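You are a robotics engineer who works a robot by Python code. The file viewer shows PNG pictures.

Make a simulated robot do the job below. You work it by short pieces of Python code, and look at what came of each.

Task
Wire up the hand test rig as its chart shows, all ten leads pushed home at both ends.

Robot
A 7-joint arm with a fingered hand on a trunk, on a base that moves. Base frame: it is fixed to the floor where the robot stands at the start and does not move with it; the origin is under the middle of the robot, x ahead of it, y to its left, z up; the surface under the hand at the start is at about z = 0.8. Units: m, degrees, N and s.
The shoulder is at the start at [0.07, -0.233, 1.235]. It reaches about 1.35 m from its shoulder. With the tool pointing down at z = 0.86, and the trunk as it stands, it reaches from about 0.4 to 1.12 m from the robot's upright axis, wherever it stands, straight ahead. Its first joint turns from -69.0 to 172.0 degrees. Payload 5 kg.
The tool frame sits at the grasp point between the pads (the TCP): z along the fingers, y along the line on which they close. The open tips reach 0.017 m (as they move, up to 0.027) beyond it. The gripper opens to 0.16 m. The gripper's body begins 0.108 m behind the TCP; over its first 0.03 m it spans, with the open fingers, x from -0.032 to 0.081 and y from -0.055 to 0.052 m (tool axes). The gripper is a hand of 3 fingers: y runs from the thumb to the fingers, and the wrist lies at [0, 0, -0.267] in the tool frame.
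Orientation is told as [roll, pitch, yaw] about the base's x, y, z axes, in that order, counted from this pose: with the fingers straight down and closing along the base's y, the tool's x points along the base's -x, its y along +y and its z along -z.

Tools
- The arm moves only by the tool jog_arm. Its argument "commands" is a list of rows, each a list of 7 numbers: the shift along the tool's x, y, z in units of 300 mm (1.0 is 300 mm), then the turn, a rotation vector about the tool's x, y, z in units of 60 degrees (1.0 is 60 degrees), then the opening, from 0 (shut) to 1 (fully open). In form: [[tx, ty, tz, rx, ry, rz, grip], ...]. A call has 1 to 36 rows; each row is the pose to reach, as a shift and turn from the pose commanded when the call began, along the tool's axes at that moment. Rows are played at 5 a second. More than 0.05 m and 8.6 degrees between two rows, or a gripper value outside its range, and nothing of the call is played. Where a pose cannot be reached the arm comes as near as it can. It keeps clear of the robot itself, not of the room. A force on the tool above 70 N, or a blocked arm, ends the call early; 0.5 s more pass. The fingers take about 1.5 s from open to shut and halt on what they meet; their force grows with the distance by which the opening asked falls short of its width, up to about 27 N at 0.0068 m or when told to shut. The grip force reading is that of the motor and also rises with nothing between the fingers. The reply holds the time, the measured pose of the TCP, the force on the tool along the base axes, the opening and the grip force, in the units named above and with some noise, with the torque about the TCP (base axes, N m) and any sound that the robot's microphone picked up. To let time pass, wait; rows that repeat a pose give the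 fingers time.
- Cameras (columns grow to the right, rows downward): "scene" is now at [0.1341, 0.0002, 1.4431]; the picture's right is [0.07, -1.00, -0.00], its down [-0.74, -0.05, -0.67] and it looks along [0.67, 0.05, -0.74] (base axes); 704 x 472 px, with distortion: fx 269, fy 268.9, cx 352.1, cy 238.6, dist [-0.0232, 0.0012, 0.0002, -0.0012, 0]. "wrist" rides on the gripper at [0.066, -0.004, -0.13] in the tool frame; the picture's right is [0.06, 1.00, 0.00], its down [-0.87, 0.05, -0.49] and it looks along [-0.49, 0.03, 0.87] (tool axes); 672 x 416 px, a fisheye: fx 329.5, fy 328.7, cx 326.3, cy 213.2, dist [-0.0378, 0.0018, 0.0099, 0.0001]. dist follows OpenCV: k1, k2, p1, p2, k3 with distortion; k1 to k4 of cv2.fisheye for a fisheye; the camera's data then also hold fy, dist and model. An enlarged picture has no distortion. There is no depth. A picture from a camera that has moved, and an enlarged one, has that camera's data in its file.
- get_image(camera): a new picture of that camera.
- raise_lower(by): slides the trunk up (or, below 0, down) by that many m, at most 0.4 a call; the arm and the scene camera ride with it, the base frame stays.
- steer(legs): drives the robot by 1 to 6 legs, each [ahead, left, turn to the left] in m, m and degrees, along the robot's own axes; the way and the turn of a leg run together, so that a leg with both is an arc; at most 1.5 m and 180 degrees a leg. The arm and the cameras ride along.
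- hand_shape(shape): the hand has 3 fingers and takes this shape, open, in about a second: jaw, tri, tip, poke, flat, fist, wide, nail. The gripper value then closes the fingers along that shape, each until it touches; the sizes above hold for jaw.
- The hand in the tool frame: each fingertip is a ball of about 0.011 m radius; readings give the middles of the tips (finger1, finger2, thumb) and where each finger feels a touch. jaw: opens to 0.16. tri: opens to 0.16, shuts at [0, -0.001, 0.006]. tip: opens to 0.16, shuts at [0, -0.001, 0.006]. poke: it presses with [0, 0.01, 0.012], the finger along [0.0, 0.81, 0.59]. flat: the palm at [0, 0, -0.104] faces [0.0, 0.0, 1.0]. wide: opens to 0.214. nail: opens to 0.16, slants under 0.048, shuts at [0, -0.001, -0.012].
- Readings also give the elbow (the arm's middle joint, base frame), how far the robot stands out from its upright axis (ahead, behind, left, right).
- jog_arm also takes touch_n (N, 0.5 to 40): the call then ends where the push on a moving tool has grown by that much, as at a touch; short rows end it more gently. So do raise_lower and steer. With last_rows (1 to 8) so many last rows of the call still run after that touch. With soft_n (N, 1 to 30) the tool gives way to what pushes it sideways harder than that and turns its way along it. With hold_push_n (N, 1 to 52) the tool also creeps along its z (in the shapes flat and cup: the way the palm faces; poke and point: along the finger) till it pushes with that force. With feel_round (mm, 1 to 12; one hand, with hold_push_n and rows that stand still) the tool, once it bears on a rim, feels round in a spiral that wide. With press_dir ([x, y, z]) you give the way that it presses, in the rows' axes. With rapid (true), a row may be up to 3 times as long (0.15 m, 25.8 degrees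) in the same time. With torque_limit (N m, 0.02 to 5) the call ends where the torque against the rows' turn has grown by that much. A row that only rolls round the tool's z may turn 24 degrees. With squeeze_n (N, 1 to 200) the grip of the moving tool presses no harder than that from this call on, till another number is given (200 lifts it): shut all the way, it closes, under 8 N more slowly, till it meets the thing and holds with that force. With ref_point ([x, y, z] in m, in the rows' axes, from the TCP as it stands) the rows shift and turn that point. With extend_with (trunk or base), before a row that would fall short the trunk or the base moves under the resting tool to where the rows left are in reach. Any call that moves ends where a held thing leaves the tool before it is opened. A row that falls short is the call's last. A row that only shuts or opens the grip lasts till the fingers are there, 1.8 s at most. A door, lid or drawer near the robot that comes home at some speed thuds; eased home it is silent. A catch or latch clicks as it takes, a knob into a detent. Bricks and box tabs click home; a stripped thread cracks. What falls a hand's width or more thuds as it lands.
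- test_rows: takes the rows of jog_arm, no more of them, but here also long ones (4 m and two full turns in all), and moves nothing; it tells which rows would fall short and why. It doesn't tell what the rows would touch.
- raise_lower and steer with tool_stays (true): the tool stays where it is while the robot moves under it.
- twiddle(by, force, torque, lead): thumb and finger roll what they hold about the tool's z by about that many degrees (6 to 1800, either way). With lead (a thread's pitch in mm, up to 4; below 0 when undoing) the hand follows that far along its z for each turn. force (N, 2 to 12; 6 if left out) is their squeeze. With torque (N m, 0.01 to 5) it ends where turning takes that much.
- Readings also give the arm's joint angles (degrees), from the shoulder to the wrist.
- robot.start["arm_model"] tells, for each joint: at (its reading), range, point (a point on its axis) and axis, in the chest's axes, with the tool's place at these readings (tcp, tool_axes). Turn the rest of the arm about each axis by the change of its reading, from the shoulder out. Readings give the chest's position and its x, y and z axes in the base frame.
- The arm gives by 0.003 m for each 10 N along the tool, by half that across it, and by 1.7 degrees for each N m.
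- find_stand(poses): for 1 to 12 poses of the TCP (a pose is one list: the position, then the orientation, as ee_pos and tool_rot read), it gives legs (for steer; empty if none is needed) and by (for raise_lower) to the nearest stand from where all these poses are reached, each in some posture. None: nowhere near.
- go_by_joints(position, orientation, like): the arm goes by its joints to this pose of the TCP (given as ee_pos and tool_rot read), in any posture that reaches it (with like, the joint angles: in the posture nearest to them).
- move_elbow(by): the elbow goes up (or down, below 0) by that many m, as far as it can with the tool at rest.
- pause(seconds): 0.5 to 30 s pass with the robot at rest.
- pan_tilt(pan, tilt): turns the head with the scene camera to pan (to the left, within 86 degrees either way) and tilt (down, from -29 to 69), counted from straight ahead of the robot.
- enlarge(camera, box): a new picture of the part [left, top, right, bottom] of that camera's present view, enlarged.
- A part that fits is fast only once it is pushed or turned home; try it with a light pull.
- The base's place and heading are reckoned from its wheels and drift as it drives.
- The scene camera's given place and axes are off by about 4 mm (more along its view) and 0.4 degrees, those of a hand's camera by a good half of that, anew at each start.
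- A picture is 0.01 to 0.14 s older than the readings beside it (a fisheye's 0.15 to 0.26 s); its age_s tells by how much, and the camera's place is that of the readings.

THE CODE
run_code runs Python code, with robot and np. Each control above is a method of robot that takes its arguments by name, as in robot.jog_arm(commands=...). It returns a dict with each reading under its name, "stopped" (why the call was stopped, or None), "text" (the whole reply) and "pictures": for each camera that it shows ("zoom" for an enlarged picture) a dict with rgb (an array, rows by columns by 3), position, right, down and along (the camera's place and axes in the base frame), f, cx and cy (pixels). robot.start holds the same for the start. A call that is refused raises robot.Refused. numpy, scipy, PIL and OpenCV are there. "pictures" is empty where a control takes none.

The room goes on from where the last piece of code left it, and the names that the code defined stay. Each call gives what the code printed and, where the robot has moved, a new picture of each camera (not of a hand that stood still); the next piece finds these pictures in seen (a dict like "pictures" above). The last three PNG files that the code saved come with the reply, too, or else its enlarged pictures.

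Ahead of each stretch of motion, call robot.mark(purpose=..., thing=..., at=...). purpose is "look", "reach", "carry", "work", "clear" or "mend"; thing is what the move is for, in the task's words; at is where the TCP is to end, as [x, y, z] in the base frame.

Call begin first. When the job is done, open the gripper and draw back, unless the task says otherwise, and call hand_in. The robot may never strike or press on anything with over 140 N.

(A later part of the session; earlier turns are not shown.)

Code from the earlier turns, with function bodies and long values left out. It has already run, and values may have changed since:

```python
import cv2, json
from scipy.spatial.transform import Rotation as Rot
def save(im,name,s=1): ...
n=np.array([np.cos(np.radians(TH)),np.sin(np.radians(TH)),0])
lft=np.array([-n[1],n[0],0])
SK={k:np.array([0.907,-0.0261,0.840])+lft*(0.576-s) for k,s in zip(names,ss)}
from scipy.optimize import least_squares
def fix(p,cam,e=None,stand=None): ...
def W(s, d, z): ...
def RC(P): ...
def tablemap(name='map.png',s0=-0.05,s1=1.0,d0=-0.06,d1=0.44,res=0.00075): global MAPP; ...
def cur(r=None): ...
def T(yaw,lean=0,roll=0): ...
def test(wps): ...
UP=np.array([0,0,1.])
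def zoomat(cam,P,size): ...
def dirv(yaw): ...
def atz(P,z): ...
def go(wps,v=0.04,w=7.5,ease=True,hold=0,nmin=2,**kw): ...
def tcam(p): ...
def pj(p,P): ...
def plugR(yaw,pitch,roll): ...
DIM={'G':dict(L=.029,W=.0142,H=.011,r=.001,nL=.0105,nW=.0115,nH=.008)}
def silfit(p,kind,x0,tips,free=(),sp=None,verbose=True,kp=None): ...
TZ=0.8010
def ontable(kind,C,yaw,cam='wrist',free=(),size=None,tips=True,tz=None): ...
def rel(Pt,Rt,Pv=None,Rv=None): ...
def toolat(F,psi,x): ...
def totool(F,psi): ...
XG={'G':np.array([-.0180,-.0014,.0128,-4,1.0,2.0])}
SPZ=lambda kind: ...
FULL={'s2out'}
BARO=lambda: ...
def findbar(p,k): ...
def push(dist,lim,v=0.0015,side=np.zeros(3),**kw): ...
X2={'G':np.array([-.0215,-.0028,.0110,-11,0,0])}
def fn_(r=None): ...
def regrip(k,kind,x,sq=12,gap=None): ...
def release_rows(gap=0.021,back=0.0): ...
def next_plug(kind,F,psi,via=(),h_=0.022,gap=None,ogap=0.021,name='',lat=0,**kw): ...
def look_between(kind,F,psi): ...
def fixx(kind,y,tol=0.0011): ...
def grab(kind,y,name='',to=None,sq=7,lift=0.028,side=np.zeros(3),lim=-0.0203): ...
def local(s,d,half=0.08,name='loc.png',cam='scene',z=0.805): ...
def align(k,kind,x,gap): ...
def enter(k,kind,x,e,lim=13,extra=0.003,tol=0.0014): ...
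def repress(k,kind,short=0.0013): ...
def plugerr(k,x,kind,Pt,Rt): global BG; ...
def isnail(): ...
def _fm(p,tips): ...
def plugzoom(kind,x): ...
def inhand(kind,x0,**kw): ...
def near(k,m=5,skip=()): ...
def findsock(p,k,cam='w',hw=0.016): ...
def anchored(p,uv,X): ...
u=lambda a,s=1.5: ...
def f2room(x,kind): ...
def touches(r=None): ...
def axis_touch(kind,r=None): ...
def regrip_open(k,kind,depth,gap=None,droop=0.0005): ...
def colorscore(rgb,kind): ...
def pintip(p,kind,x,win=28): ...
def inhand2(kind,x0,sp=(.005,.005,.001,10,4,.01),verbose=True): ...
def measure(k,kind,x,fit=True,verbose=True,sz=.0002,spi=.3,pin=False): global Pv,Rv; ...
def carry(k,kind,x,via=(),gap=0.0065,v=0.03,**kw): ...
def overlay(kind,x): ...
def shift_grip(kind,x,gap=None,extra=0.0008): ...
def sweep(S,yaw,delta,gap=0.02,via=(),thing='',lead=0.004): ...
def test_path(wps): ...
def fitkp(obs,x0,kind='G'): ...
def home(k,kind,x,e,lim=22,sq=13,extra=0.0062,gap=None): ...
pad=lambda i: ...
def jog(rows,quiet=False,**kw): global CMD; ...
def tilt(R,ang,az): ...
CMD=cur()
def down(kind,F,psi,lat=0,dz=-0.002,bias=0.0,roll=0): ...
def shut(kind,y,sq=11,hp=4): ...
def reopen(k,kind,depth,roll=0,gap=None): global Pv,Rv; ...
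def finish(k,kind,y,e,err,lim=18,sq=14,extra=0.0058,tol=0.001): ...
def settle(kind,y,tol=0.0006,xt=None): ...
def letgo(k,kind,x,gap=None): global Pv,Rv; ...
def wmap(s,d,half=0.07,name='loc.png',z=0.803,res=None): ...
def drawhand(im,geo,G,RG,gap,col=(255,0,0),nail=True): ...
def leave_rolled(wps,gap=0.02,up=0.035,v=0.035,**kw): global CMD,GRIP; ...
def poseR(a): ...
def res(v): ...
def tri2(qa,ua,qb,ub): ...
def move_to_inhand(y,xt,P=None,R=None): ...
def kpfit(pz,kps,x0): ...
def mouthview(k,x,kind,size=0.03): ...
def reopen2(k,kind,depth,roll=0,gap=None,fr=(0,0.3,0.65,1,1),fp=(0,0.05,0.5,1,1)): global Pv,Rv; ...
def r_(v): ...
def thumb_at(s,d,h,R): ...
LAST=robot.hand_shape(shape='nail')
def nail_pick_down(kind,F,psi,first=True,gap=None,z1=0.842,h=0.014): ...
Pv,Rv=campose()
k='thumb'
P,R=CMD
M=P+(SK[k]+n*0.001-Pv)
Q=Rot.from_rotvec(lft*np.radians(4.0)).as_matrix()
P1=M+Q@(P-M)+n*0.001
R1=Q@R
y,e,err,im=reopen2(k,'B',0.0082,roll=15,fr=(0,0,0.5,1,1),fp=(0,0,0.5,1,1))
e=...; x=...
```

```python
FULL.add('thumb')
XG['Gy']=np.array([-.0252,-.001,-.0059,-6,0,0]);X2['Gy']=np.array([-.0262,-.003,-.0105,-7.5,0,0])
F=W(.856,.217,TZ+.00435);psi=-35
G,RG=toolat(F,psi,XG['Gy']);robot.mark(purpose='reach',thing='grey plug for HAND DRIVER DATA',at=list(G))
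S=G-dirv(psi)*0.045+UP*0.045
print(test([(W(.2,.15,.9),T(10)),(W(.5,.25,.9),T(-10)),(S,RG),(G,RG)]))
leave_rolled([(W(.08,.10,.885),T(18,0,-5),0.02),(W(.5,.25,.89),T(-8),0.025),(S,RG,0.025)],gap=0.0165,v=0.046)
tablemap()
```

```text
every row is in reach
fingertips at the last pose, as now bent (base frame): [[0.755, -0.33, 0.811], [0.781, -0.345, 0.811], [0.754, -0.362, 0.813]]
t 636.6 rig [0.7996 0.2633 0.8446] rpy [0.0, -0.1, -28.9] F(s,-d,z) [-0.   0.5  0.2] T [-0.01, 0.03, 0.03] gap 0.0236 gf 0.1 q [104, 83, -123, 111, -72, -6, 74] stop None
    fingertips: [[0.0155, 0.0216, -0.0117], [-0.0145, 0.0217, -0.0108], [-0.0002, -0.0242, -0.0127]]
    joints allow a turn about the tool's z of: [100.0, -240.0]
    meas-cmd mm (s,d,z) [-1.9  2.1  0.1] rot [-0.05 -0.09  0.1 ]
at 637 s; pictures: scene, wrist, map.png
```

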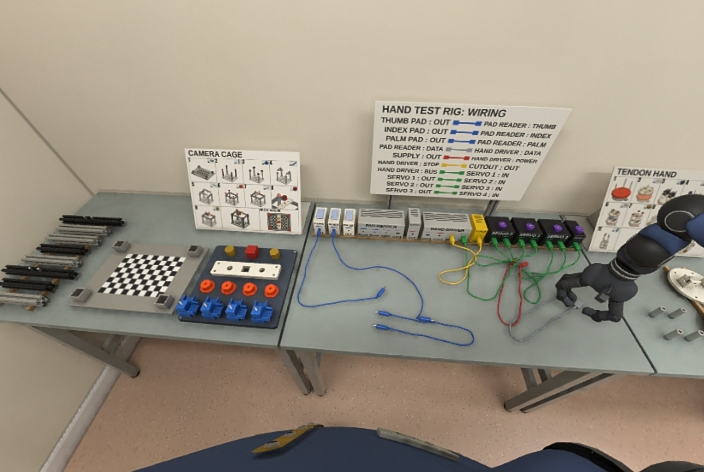

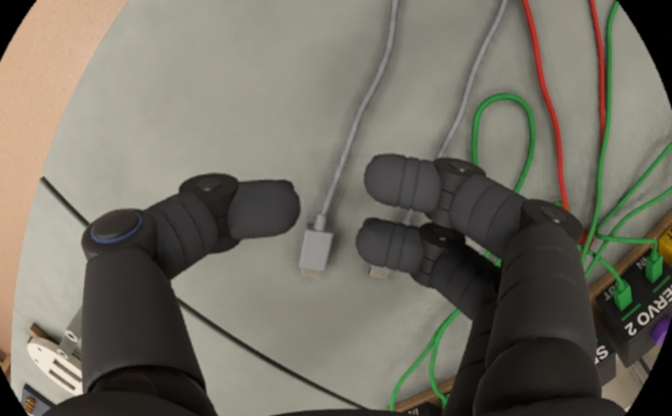

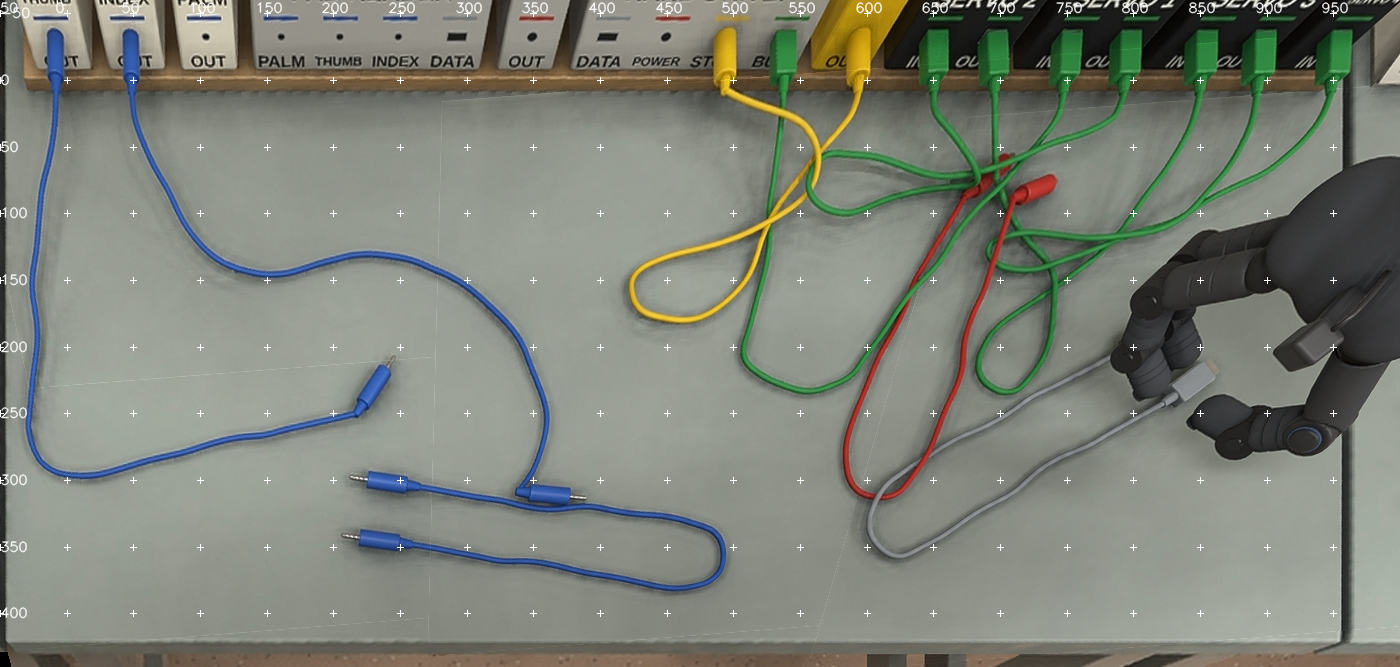

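```python
p=zoomat('wrist',W(.845,.226,.805),0.075);im=cv2.GaussianBlur(p['rgb'].astype(np.float32),(0,0),1.5);S_=im.sum(2)+30
sc=(im[...,2]-im[...,1])/S_;sc2=(im[...,2]-(im[...,0]+im[...,1])/2)/S_
v_=lambda a:np.repeat(np.clip((a+0.04)/0.07*255,0,255).astype(np.uint8)[...,None],3,2)
save(np.hstack([p['rgb'],v_(sc),v_(sc2)]),'a.png')
print([ (u,sc[u[1],u[0]].round(4),p['rgb'][u[1],u[0]]) for u in ((336,336),(100,500),(336,100),(600,100),(250,336))])
```

```text
[((336, 336), np.float32(-0.0048), array([134, 131, 128], dtype=uint8)), ((100, 500), np.float32(-0.0303), array([131, 129, 117], dtype=uint8)), ((336, 100), np.float32(-0.0258), array([114, 113, 105], dtype=uint8)), ((600, 100), np.float32(-0.0328), array([118, 116, 104], dtype=uint8)), ((250, 336), np.float32(-0.0266), array([112, 111, 102], dtype=uint8))]
at 637 s; pictures: none, as the robot has not moved
```

View a.png

```text
The path a.png is not an absolute path, it should start with `/`. Maybe you meant /a.png?
```

```python
import os;print(os.getcwd())
save(np.hstack([p['rgb'],v_(sc)]),'b.png')
```

```text
/workdir/runs/start0
at 637 s; pictures: b.png
```

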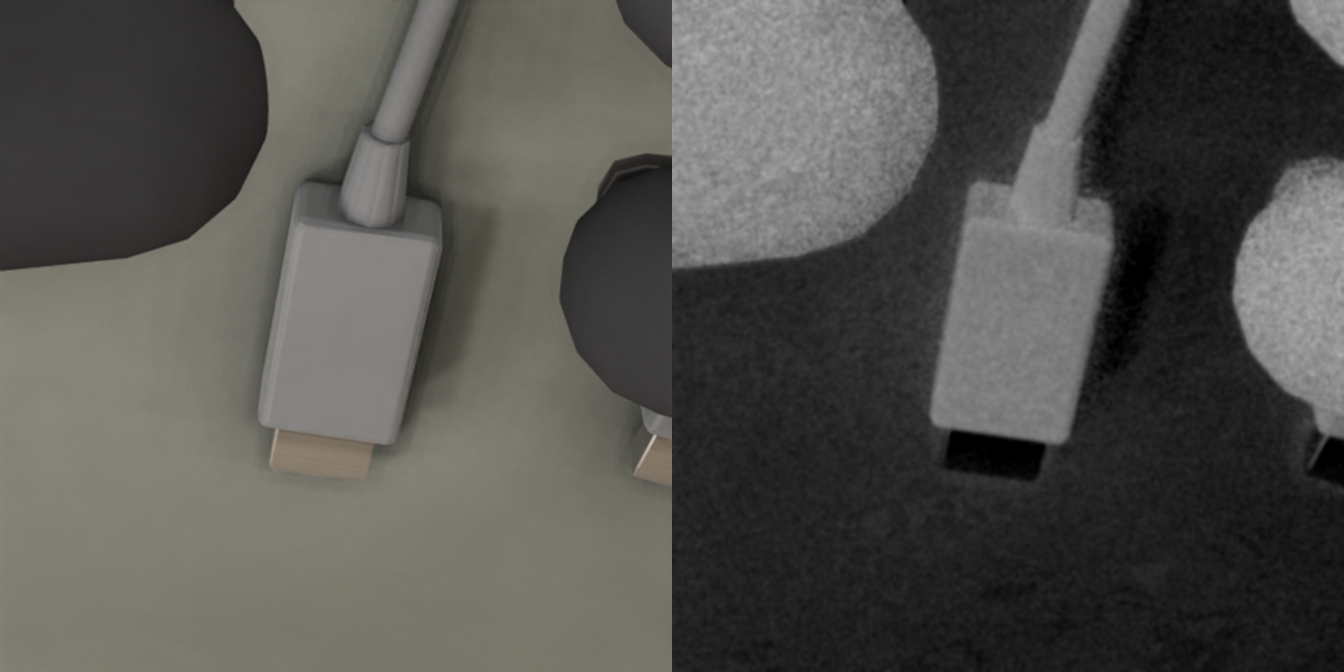

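```python
_cs0=colorscore;GYT=[0.016,85]
def colorscore(rgb,kind):
    if kind!='Gy': return _cs0(rgb,kind)
    im=cv2.GaussianBlur(rgb.astype(np.float32),(0,0),1.4);S=im.sum(2)+30
    return np.minimum(((im[...,2]-im[...,1])/S+GYT[0])*5,(im.mean(2)-GYT[1])/400)
F,psi,im=ontable('Gy',W(.845,.226,.805),-35,free=['L','W']);save(im,'a.png')
pz=fix(p,'w');R_=Rot.from_euler('z',psi,degrees=True).as_matrix()
kp=[((0,1,1),(397,441)),((0,-1,1),(260,424)),((-1,-1,1),(294,217)),((-1,1,1),(442,238)),((-1,1,0),(441,202)),((-1,-1,0),(299,183))]
def r_(v):
    R=Rot.from_euler('z',v[2],degrees=True).as_matrix();O=np.array([v[0],v[1],TZ])
    o=[pj(pz,O+R@np.array([X[0]*v[3],X[1]*v[4]/2,X[2]*v[5]]))-np.array(u) for X,u in kp]
    for X,u in (((1,1),(367,479)),((1,-1),(270,469))): o.append(pj(pz,O+R@np.array([X[0]*v[6],X[1]*v[7]/2,v[5]/2+.00225]))-np.array(u))
    return np.concatenate(o)
s_=least_squares(r_,np.r_[F[:2],psi,.029,.017,.009,.007,.012],x_scale=[1e-3,1e-3,1]+[1e-3]*5);print(RC(np.r_[s_.x[:2],TZ]),s_.x[2],(s_.x[3:]*1000).round(1),s_.fun.round())
```

```text
Gy wrist F rig [0.8549 0.2181 0.8053] yaw -36.1 [26.73 16.68]
[0.8548 0.2178 0.801 ] -35.41623355059558 [29.2 16.4  7.4  7.7 11.8] [-0.  1. -0. -1.  0. -0. -1.  0. -0.  1. -1. -1.  1.  2.  1. -1.]
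at 637 s; pictures: a.png
```

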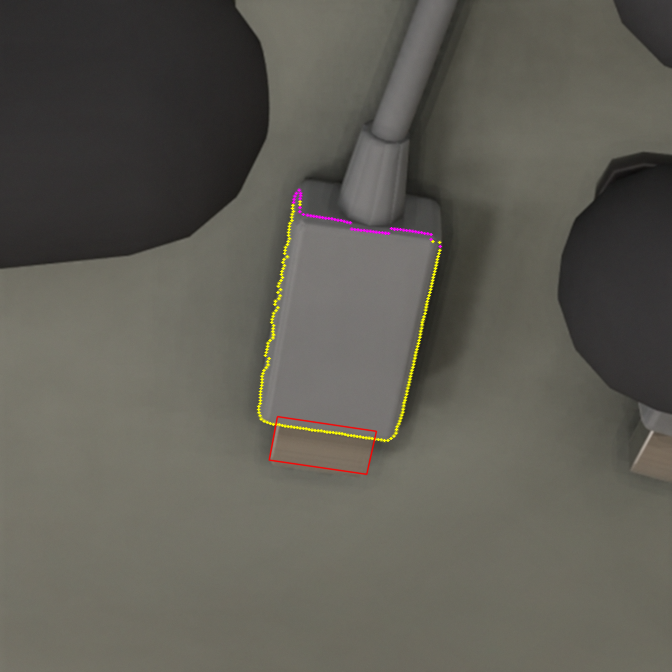

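```python
DIM['Gy'].update(W=0.0168,H=0.0081,nL=0.0076,nW=0.0118);XG['Gy'][2]=-0.0056;GYT[1]=66
psi=-35.5;F=atz(np.r_[s_.x[:2],0],TZ+.004)
G,RG=toolat(F,psi,XG['Gy']);S=G-dirv(psi-5)*0.054;RS=T(psi-2)
im,geo=wmap(.80,.24,0.075);im=drawhand(im,geo,S,RS,0.025);im=drawhand(im,geo,G,RG,0.025,(0,0,255));save(im,'loc.png')
```

```text
at 637 s; pictures: loc.png
```

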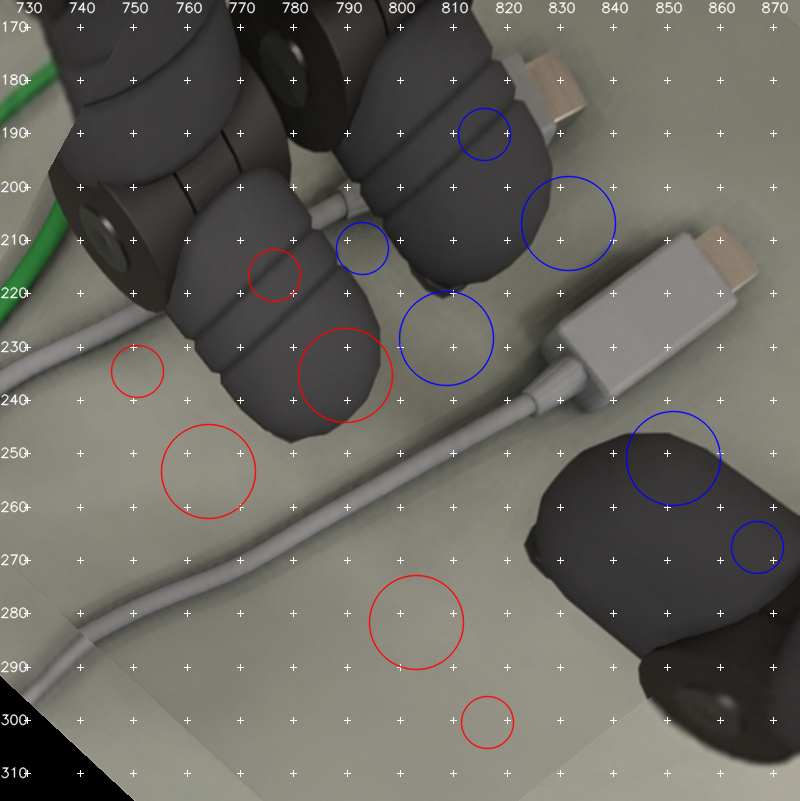

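```python
Pc,Rc=rel(S,RS)
go([(Pc+UP*0.008,Rc,0.0255,0.012),(Pc-UP*0.003,Rc,0.0255,0.003)],ease=False,touch_n=2.5)
dz=CMD[0][2]+0.0009
G1_,RG1=toolat(F,psi,np.array([-.040,0,-.0056,-2,0,0]));Pa,Ra_=rel(G1_,RG1);Pb,Rb_=rel(G,RG)
go([(atz(Pa,dz),Ra_,None,0.005),(atz(Pb,dz),Rb_,None,0.004)],ease=False,touch_n=5)
x0=totool(F,psi);x0[2]=-.006
y,im=inhand('Gy',x0,sp=[.005,.005,.0015,10,.6,1]);save(im,'a.png')
```

```text
t 639.6 rig [0.7881 0.2651 0.7985] rpy [0.3, 0.0, -37.7] F(s,-d,z) [-0.2  0.3  0.1] T [0.04, 0.01, 0.0] gap 0.0253 gf 0.1 q [99, 81, -123, 110, -66, -7, 82] stop stopped in row 7: the force on the tool changed by as much as was asked; the commanded pose now lies on the row's line, as far along as the tool got
    fingertips: [[0.0146, 0.0228, -0.0122], [-0.0146, 0.0229, -0.012], [0.0006, -0.0257, -0.0133]]
    joints allow a turn about the tool's z of: [90.0, -250.0]
    stopped in row 7: the force on the tool changed by as much as was asked; the commanded pose now lies on the row's line, as far along as the tool got
    meas-cmd mm (s,d,z) [-3.2  1.8  0.6] rot [ 0.11 -0.17 -0.1 ]
t 642.4 rig [0.8356 0.2336 0.7988] rpy [-0.2, -0.2, -29.5] F(s,-d,z) [-0.1 -0.4  0.8] T [0.01, -0.01, 0.04] gap 0.0253 gf 0.1 q [98, 80, -122, 103, -66, -4, 69] stop None
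    fingertips: [[0.0146, 0.0228, -0.0122], [-0.0146, 0.0229, -0.012], [0.0006, -0.0257, -0.0133]]
    touch: [-, [-0.0196, 0.0504, -0.0097], -]
    joints allow a turn about the tool's z of: [100.0, -240.0]
    meas-cmd mm (s,d,z) [-3.1  0.6  0. ] rot [-0.16 -0.23 -0.15]
fit F mm [-26.67  -1.44  -4.65] ypr [-6.3 -0.1  0.3] sd [0.21 0.04 0.28 0.13 0.5  0.51] n 308 med px 0.57 {}
at 642 s; pictures: scene, wrist, a.png
```

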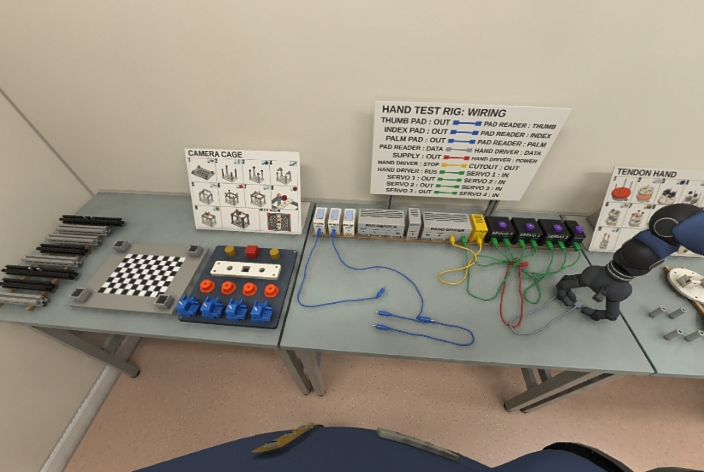

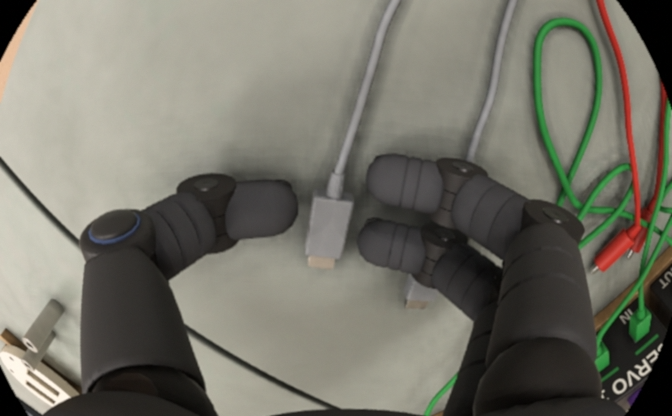

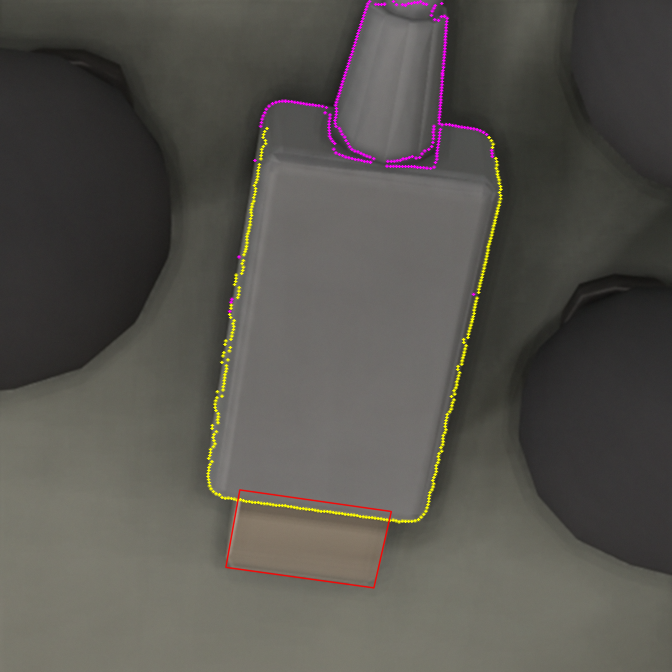

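```python
y2=settle('Gy',y,xt=-0.0250)
y3,i0=shut('Gy',y2,sq=7,hp=4)
save(i0,'a.png')
```

```text
settle [1.4 0.  0. ]
t 644.5 rig [0.8347 0.2358 0.7989] rpy [-0.2, -0.1, -29.7] F(s,-d,z) [-0.1 -0.4  2.4] T [0.0, -0.02, -0.01] gap 0.0098 gf 6.9 q [98, 80, -122, 103, -66, -4, 69] stop None
    mean force: [0.41, 0.28, 3.22]
    fingertips: [[0.0148, 0.0104, -0.0121], [-0.0148, 0.0158, -0.0122], [0.0001, -0.0207, -0.0133]]
    touch: [[0.0136, 0.0058, -0.0042], [-0.0152, 0.0096, -0.008], [0.0001, -0.0122, -0.0091]]
    joints allow a turn about the tool's z of: [100.0, -240.0]
    meas-cmd mm (s,d,z) [0. 0. 0.] rot [0. 0. 0.]
fit F mm [-26.66  -3.18  -6.65] ypr [-4.2 -1.6 -0.4] sd [0.25 0.04 0.28 0.19 0.79 0.49] n 169 med px 0.39 {}
at 644 s; pictures: scene, wrist, a.png
```

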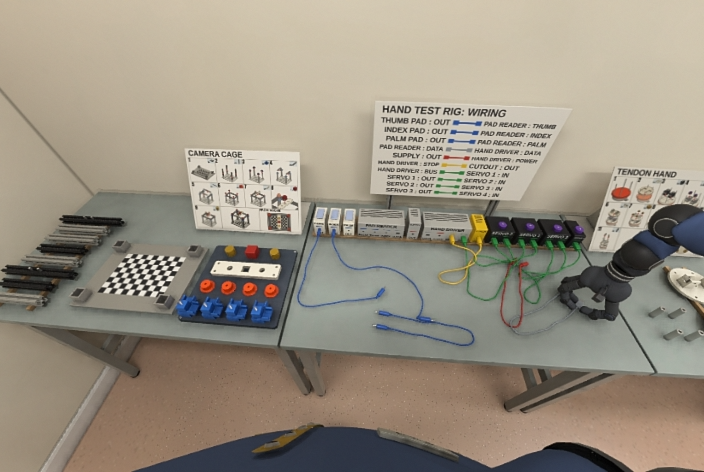

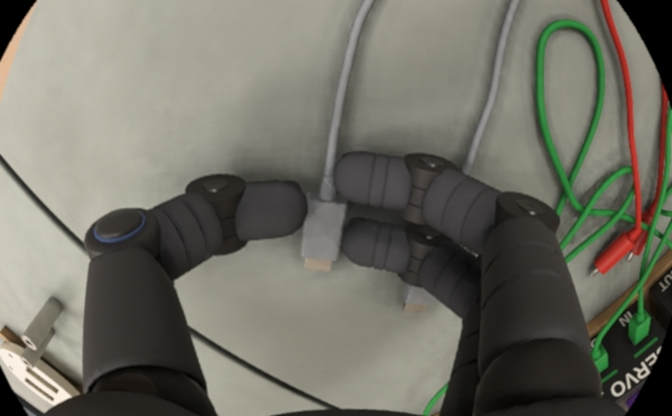

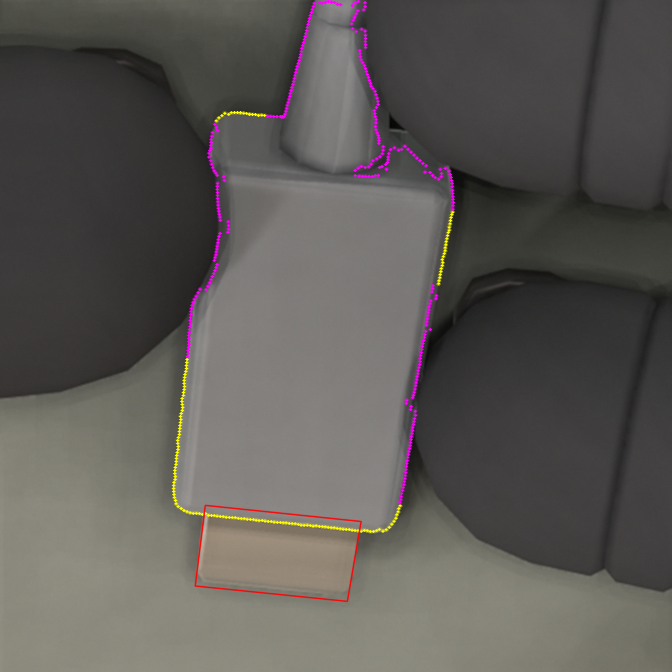

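```python
k='ddata';robot.mark(purpose='carry',thing='grey plug to HAND DRIVER DATA',at=list(SK[k]-n*0.04))
P0,R_=CMD
go([(P0+UP*0.006,R_,None,0.002),(P0+UP*0.022-dirv(-35)*0.006,R_,None,0.006)],ease=False,hold=1)
x,i1=inhand('Gy',y3,sp=[.003,.003,.001,5,3,3]);save(i1,'a.png')
```

```text
t 646.1 rig [0.8318 0.2383 0.8196] rpy [-0.1, -0.2, -29.7] F(s,-d,z) [0.1 1.3 0.2] T [0.0, 0.03, -0.03] gap 0.0083 gf 7.1 q [100, 81, -121, 105, -69, -4, 70] stop None
    fingertips: [[0.0148, 0.0104, -0.0121], [-0.0142, 0.0153, -0.0113], [-0.0006, -0.019, -0.0142]]
    touch: [[0.0112, 0.0024, -0.0062], [-0.015, 0.0066, -0.0106], [-0.0021, -0.0089, -0.0104]]
    joints allow a turn about the tool's z of: [100.0, -240.0]
    meas-cmd mm (s,d,z) [ 1.8 -1.2 -1.3] rot [ 0.04 -0.14  0.  ]
fit F mm [-26.8   -2.51  -8.18] ypr [-3.9 -5.9 -6.7] sd [0.47 0.06 0.49 0.35 1.72 0.93] n 152 med px 0.72 {}
at 646 s; pictures: scene, wrist, a.png
```

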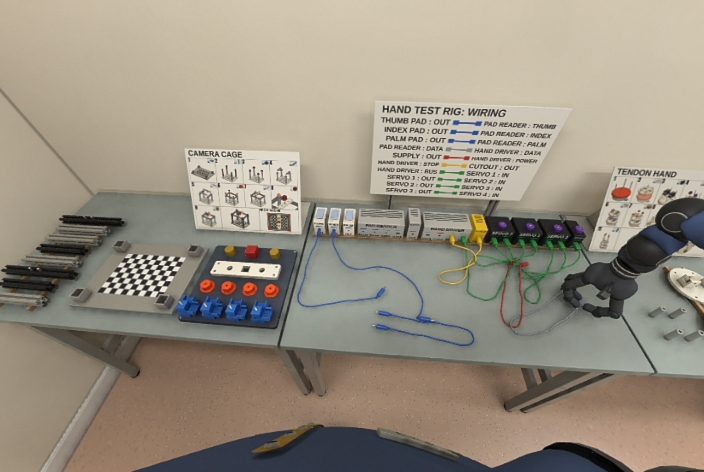

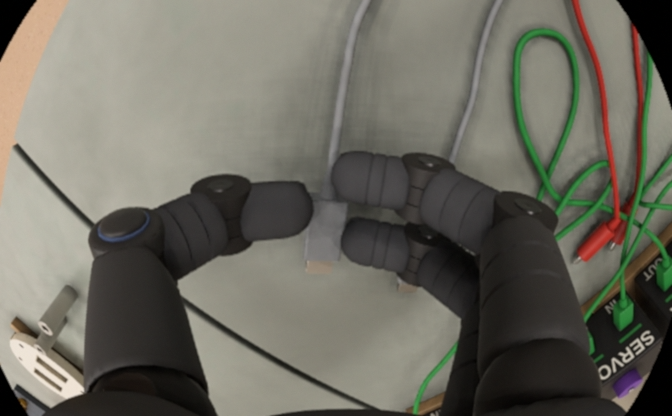

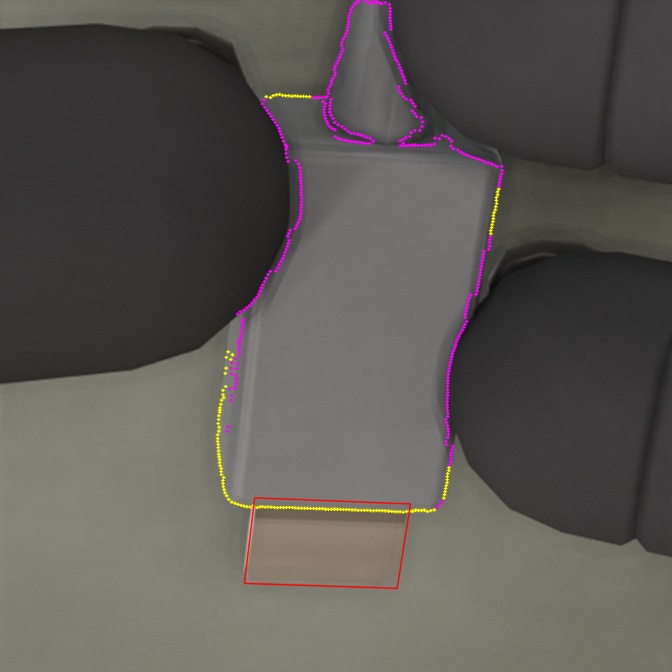

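```python
go([(W(.76,.27,.84),T(-15),None),(W(.62,.28,.845),T(10),None),(W(.47,.21,.848),T(30),None)],v=0.025,hold=1)
if not LAST['stopped']:
    x,i1=inhand('Gy',x,sp=[.003,.003,.001,5,3,3]);save(i1,'a.png')
tablemap()
```

```text
t 652.1 rig [0.4702 0.2094 0.8475] rpy [0.0, -0.1, 30.1] F(s,-d,z) [ 0.1 -0.  -1. ] T [0.02, 0.01, 0.02] gap 0.0083 gf 7.0 q [96, 52, -118, 122, -68, -9, 54] stop None
    fingertips: [[0.0159, 0.0089, -0.0118], [-0.0142, 0.0153, -0.0113], [-0.0006, -0.019, -0.0142]]
    touch: [[0.0106, 0.0023, -0.0052], [-0.0148, 0.0077, -0.0106], [-0.002, -0.0093, -0.0102]]
    joints allow a turn about the tool's z of: [120.0, -230.0]
    meas-cmd mm (s,d,z) [ 0.2 -0.6 -0.5] rot [ 0.05 -0.09  0.1 ]
fit F mm [-26.79  -1.04  -8.16] ypr [-0.7 -7.4 -4.2] sd [0.53 0.08 0.5  0.37 2.32 1.02] n 123 med px 0.57 {}
at 652 s; pictures: scene, wrist, a.png, map.png
```

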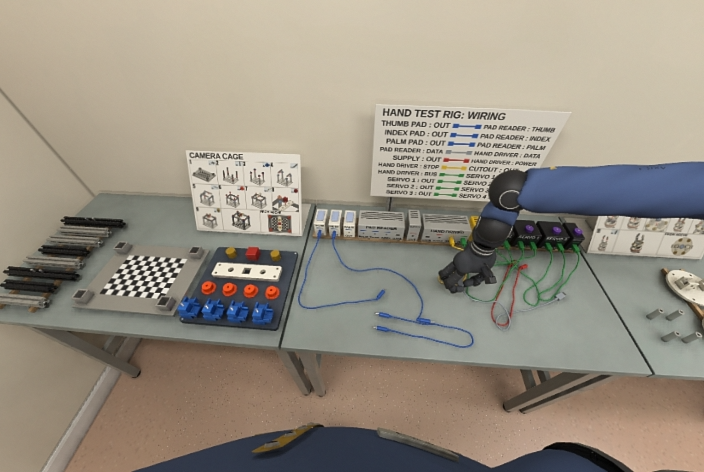

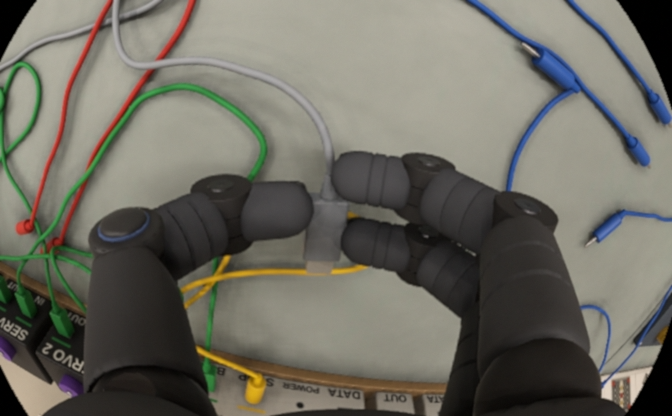

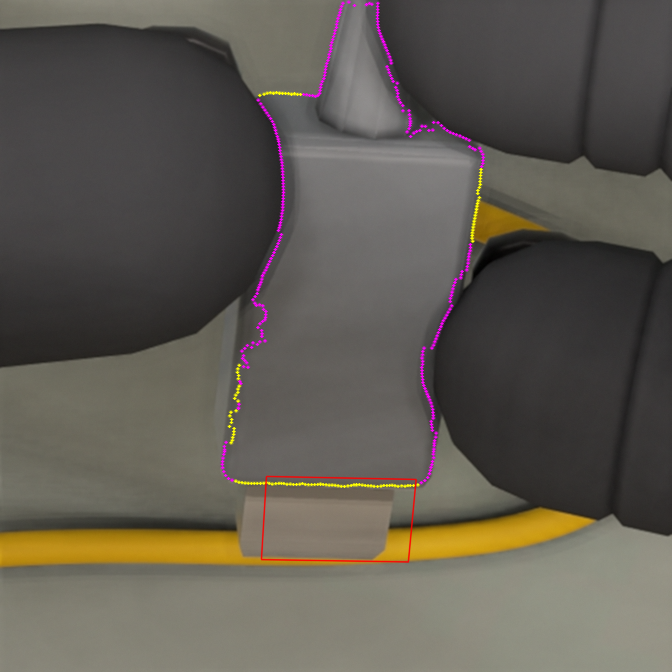

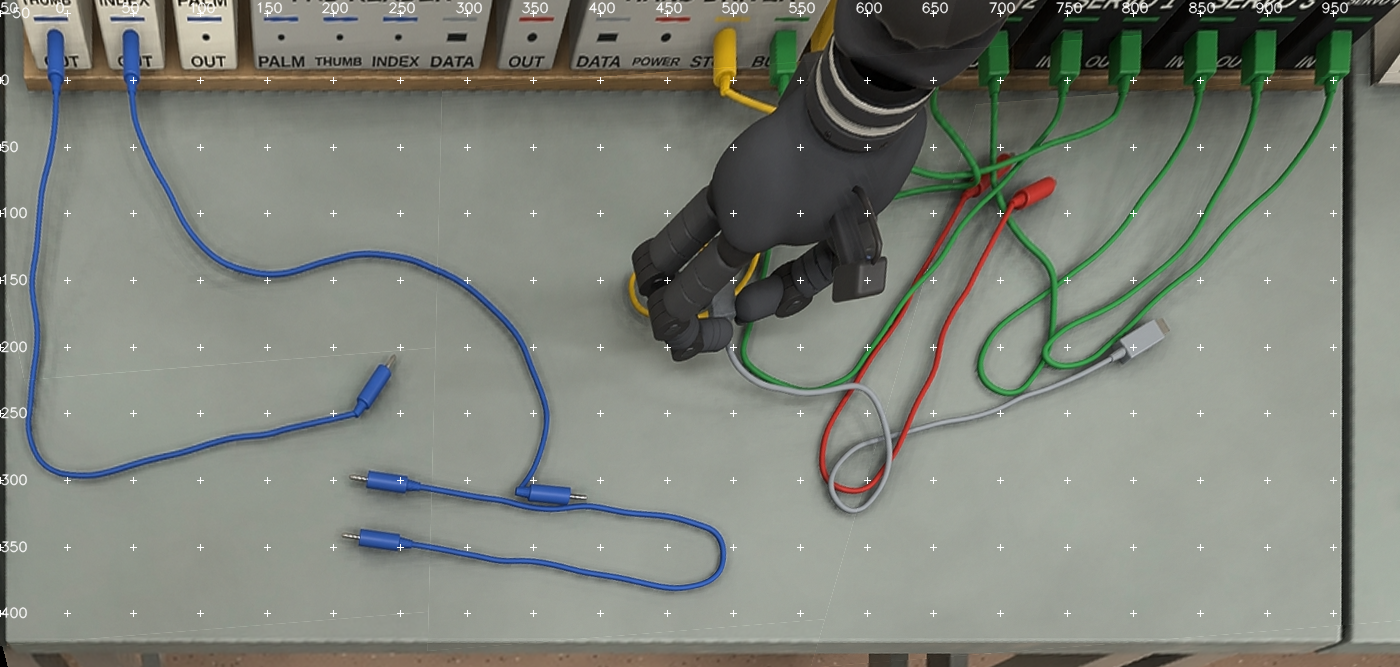

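```python
def avgzoom(kind,x,m=4):
    ps=[plugzoom(kind,np.array(x,float)) for _ in range(m)];p=dict(ps[0]);a=[q['rgb'].astype(np.float32) for q in ps]
    a=[u*(a[0].mean()/u.mean()) for u in a];p['rgb']=np.clip(np.mean(a,0),0,255).astype(np.uint8);p['f32']=np.mean(a,0);return p
pz=tcam(avgzoom('Gy',x));im=cv2.GaussianBlur(pz['rgb'].astype(np.float32),(0,0),1.2);sc=(im[...,2]-im[...,1])/(im.sum(2)+30)
g=pz['rgb'].astype(np.float32);g=np.clip((g-40)*2.2,0,255).astype(np.uint8)
save(np.hstack([g,v_(sc)]),'a.png')
```

```text
at 652 s; pictures: a.png
```

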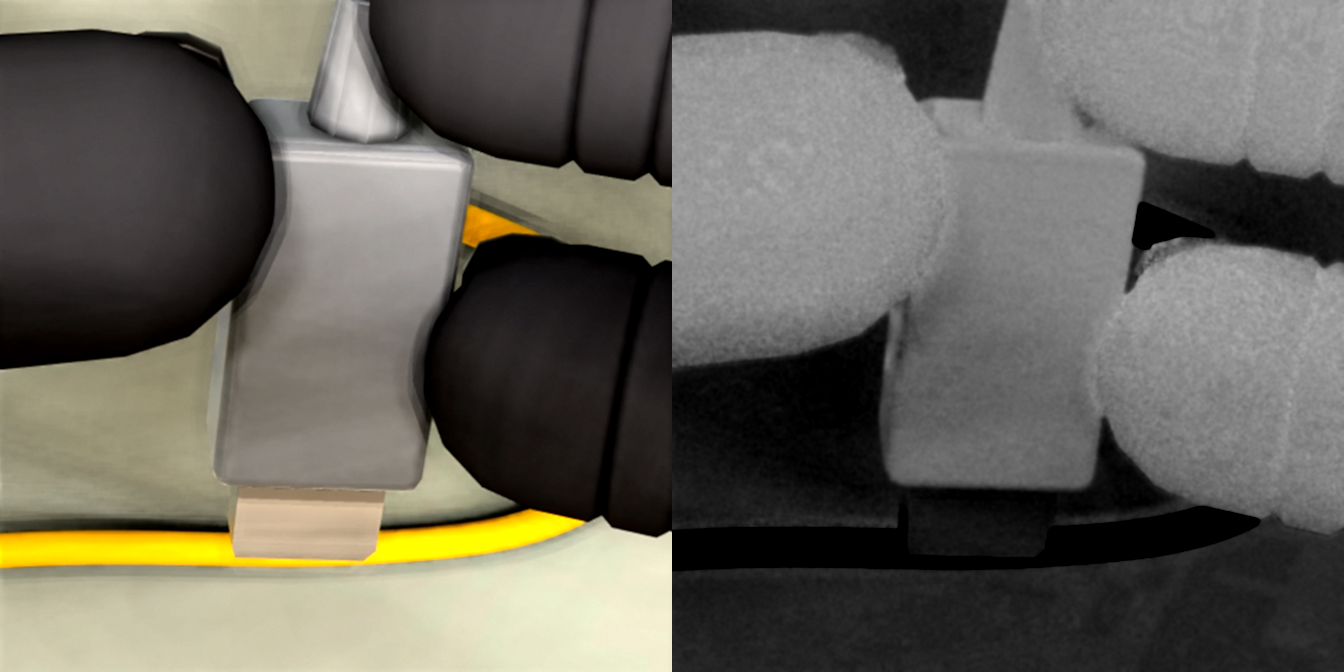

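```python
import inspect
print(x,k,cur())
```

```text
[-0.0268 -0.001  -0.0082 -0.6725 -7.442  -4.2252] ddata (array([0.6782, 0.007 , 0.8475]), array([[-0.8652, -0.5015,  0.0015],
       [-0.5015,  0.8652,  0.0009],
       [-0.0017,  0.    , -1.    ]]))
at 652 s; pictures: none, as the robot has not moved
```

```python
D=DIM['Gy'];L_,W_,H_,nL_,nW_,nH_=[D[a] for a in ('L','W','H','nL','nW','nH')]
kps=[([0,-W_/2,H_/2],(222,483)),([0,W_/2,H_/2],(421,486)),([-L_,W_/2,H_/2],(471,156)),([-L_,-W_/2,-H_/2],(250,101)),([0,-W_/2,-H_/2],(208,425)),([nL_,-nW_/2,nH_/2],(237,556)),([nL_,nW_/2,nH_/2],(375,558))]
xk=kpfit(pz,kps,np.array(x,float))
def drawplug(pz,v,kind,gam=0.6):
    D=DIM[kind];a=np.ascontiguousarray(np.clip((pz['rgb']/255.)**gam*255,0,255).astype(np.uint8));b=a.copy();R=plugR(*v[3:6])
    def box(x0,x1,w,h,col):
        V=[[x_,i*w/2,j*h/2] for x_ in (x0,x1) for i,j in((1,1),(1,-1),(-1,-1),(-1,1))];U=np.round(pj(pz,v[:3]+np.array(V)@R.T)*16).astype(int)
        for i,j in [(0,1),(1,2),(2,3),(3,0),(4,5),(5,6),(6,7),(7,4),(0,4),(1,5),(2,6),(3,7)]: cv2.line(b,tuple(map(int,U[i])),tuple(map(int,U[j])),col,1,cv2.LINE_AA,4)
    box(-D['L'],0,D['W'],D['H'],(255,255,0));box(0,D['nL'],D['nW'],D.get('nH',D['nW']),(255,0,0))
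    return np.hstack([a,b])
save(drawplug(pz,xk,'Gy'),'a.png')
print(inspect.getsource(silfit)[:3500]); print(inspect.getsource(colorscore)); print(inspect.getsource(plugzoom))
```

```text
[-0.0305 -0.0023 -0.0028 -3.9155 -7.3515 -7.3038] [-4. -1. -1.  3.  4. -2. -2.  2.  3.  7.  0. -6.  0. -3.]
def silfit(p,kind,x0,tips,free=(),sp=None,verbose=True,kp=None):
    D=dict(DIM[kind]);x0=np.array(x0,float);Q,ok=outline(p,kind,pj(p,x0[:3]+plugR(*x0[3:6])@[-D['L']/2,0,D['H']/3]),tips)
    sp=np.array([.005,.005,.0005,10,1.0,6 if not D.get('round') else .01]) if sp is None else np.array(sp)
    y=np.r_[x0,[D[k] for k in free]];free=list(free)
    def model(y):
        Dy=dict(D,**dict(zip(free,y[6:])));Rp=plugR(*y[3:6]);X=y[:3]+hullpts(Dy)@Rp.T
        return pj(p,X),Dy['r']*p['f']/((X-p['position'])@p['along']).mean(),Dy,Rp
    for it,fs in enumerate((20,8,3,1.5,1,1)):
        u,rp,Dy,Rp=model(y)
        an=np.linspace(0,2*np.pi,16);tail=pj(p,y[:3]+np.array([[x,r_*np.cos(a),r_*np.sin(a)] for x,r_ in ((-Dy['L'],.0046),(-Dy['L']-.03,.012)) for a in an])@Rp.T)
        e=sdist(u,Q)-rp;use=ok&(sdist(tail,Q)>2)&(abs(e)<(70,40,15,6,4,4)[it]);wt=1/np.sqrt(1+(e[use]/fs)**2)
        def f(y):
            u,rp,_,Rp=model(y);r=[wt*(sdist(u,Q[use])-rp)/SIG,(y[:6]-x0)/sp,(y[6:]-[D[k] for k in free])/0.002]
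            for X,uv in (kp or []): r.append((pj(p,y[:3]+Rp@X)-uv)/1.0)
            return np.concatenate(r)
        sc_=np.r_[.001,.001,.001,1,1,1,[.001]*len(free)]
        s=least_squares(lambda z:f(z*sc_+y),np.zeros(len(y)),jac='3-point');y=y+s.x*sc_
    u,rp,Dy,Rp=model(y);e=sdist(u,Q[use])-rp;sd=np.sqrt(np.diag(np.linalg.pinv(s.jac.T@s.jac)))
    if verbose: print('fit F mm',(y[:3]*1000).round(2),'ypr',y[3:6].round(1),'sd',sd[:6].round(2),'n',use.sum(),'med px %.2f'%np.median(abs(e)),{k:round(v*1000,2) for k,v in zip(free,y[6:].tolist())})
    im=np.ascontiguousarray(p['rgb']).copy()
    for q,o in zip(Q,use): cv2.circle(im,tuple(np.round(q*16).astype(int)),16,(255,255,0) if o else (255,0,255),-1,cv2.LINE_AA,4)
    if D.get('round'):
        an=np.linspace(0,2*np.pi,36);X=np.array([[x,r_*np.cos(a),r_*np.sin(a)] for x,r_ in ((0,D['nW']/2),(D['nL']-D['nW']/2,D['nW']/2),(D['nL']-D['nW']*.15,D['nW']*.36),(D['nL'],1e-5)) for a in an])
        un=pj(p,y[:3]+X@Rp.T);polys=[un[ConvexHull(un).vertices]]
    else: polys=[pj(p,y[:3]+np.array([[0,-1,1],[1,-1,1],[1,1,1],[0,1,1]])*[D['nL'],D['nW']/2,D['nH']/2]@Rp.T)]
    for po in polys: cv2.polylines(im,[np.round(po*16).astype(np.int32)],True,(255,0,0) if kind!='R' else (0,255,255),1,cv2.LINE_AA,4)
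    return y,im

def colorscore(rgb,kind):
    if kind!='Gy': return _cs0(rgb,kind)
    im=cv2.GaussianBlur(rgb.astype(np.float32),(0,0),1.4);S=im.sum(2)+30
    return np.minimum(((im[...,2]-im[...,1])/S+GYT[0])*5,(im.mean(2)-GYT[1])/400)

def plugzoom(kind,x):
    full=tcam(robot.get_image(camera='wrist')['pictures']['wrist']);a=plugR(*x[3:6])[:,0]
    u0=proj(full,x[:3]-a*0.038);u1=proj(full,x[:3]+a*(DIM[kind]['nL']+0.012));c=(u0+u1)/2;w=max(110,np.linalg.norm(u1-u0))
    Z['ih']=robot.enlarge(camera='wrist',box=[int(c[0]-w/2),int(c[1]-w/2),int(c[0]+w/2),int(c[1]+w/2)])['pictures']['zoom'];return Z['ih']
at 652 s; pictures: a.png
```

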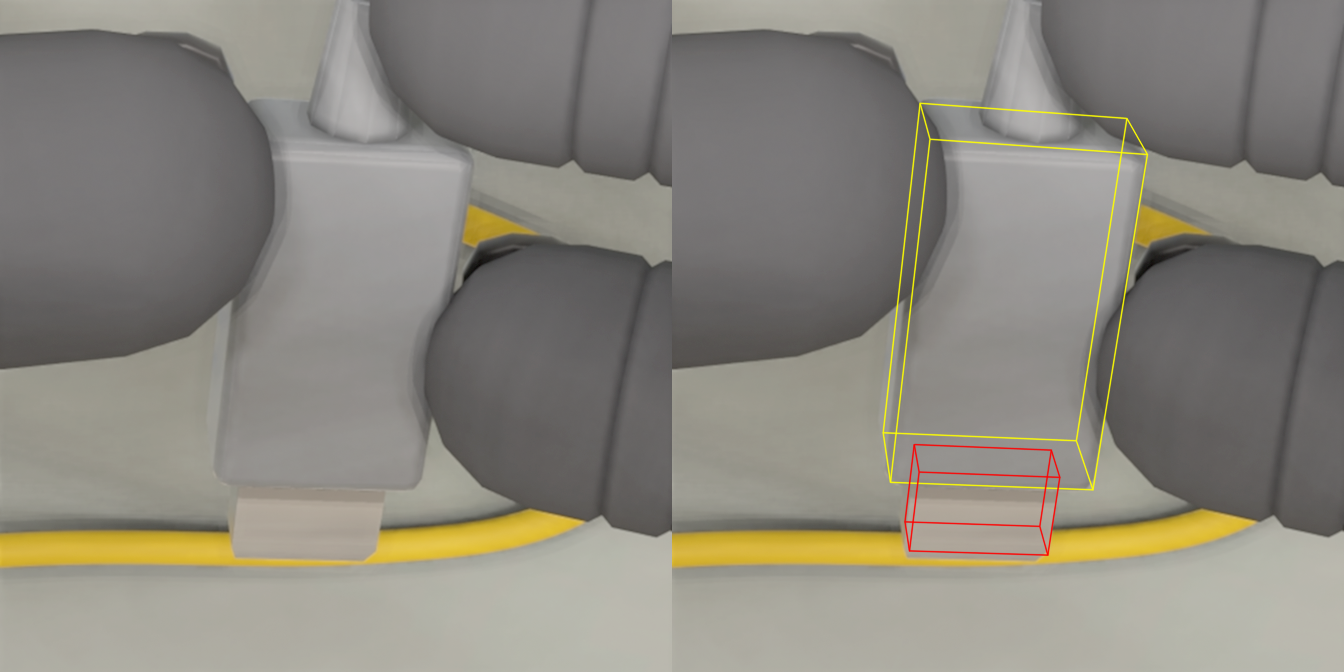

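```python
pz=tcam(avgzoom('Gy',x,6));f=cv2.GaussianBlur(pz['f32'],(0,0),1.0);S=f.sum(2)+30
h=((f[...,0]+f[...,2])/2-f[...,1])/S
lo,hi=np.percentile(h[100:600,150:500],[2,98]);a=np.clip((h-lo)/(hi-lo)*255,0,255).astype(np.uint8)
g=f.mean(2);lo2,hi2=60,125;b=np.clip((g-lo2)/(hi2-lo2)*255,0,255).astype(np.uint8)
print(lo,hi,g[300,330],g[600,330],g[420,190])
save(np.hstack([a[60:600,150:520],b[60:600,150:520]]),'a.png',2)
```

```text
-0.10018018290400504 0.006249236175790428 101.35337 124.59255 101.70556
at 652 s; pictures: a.png
```

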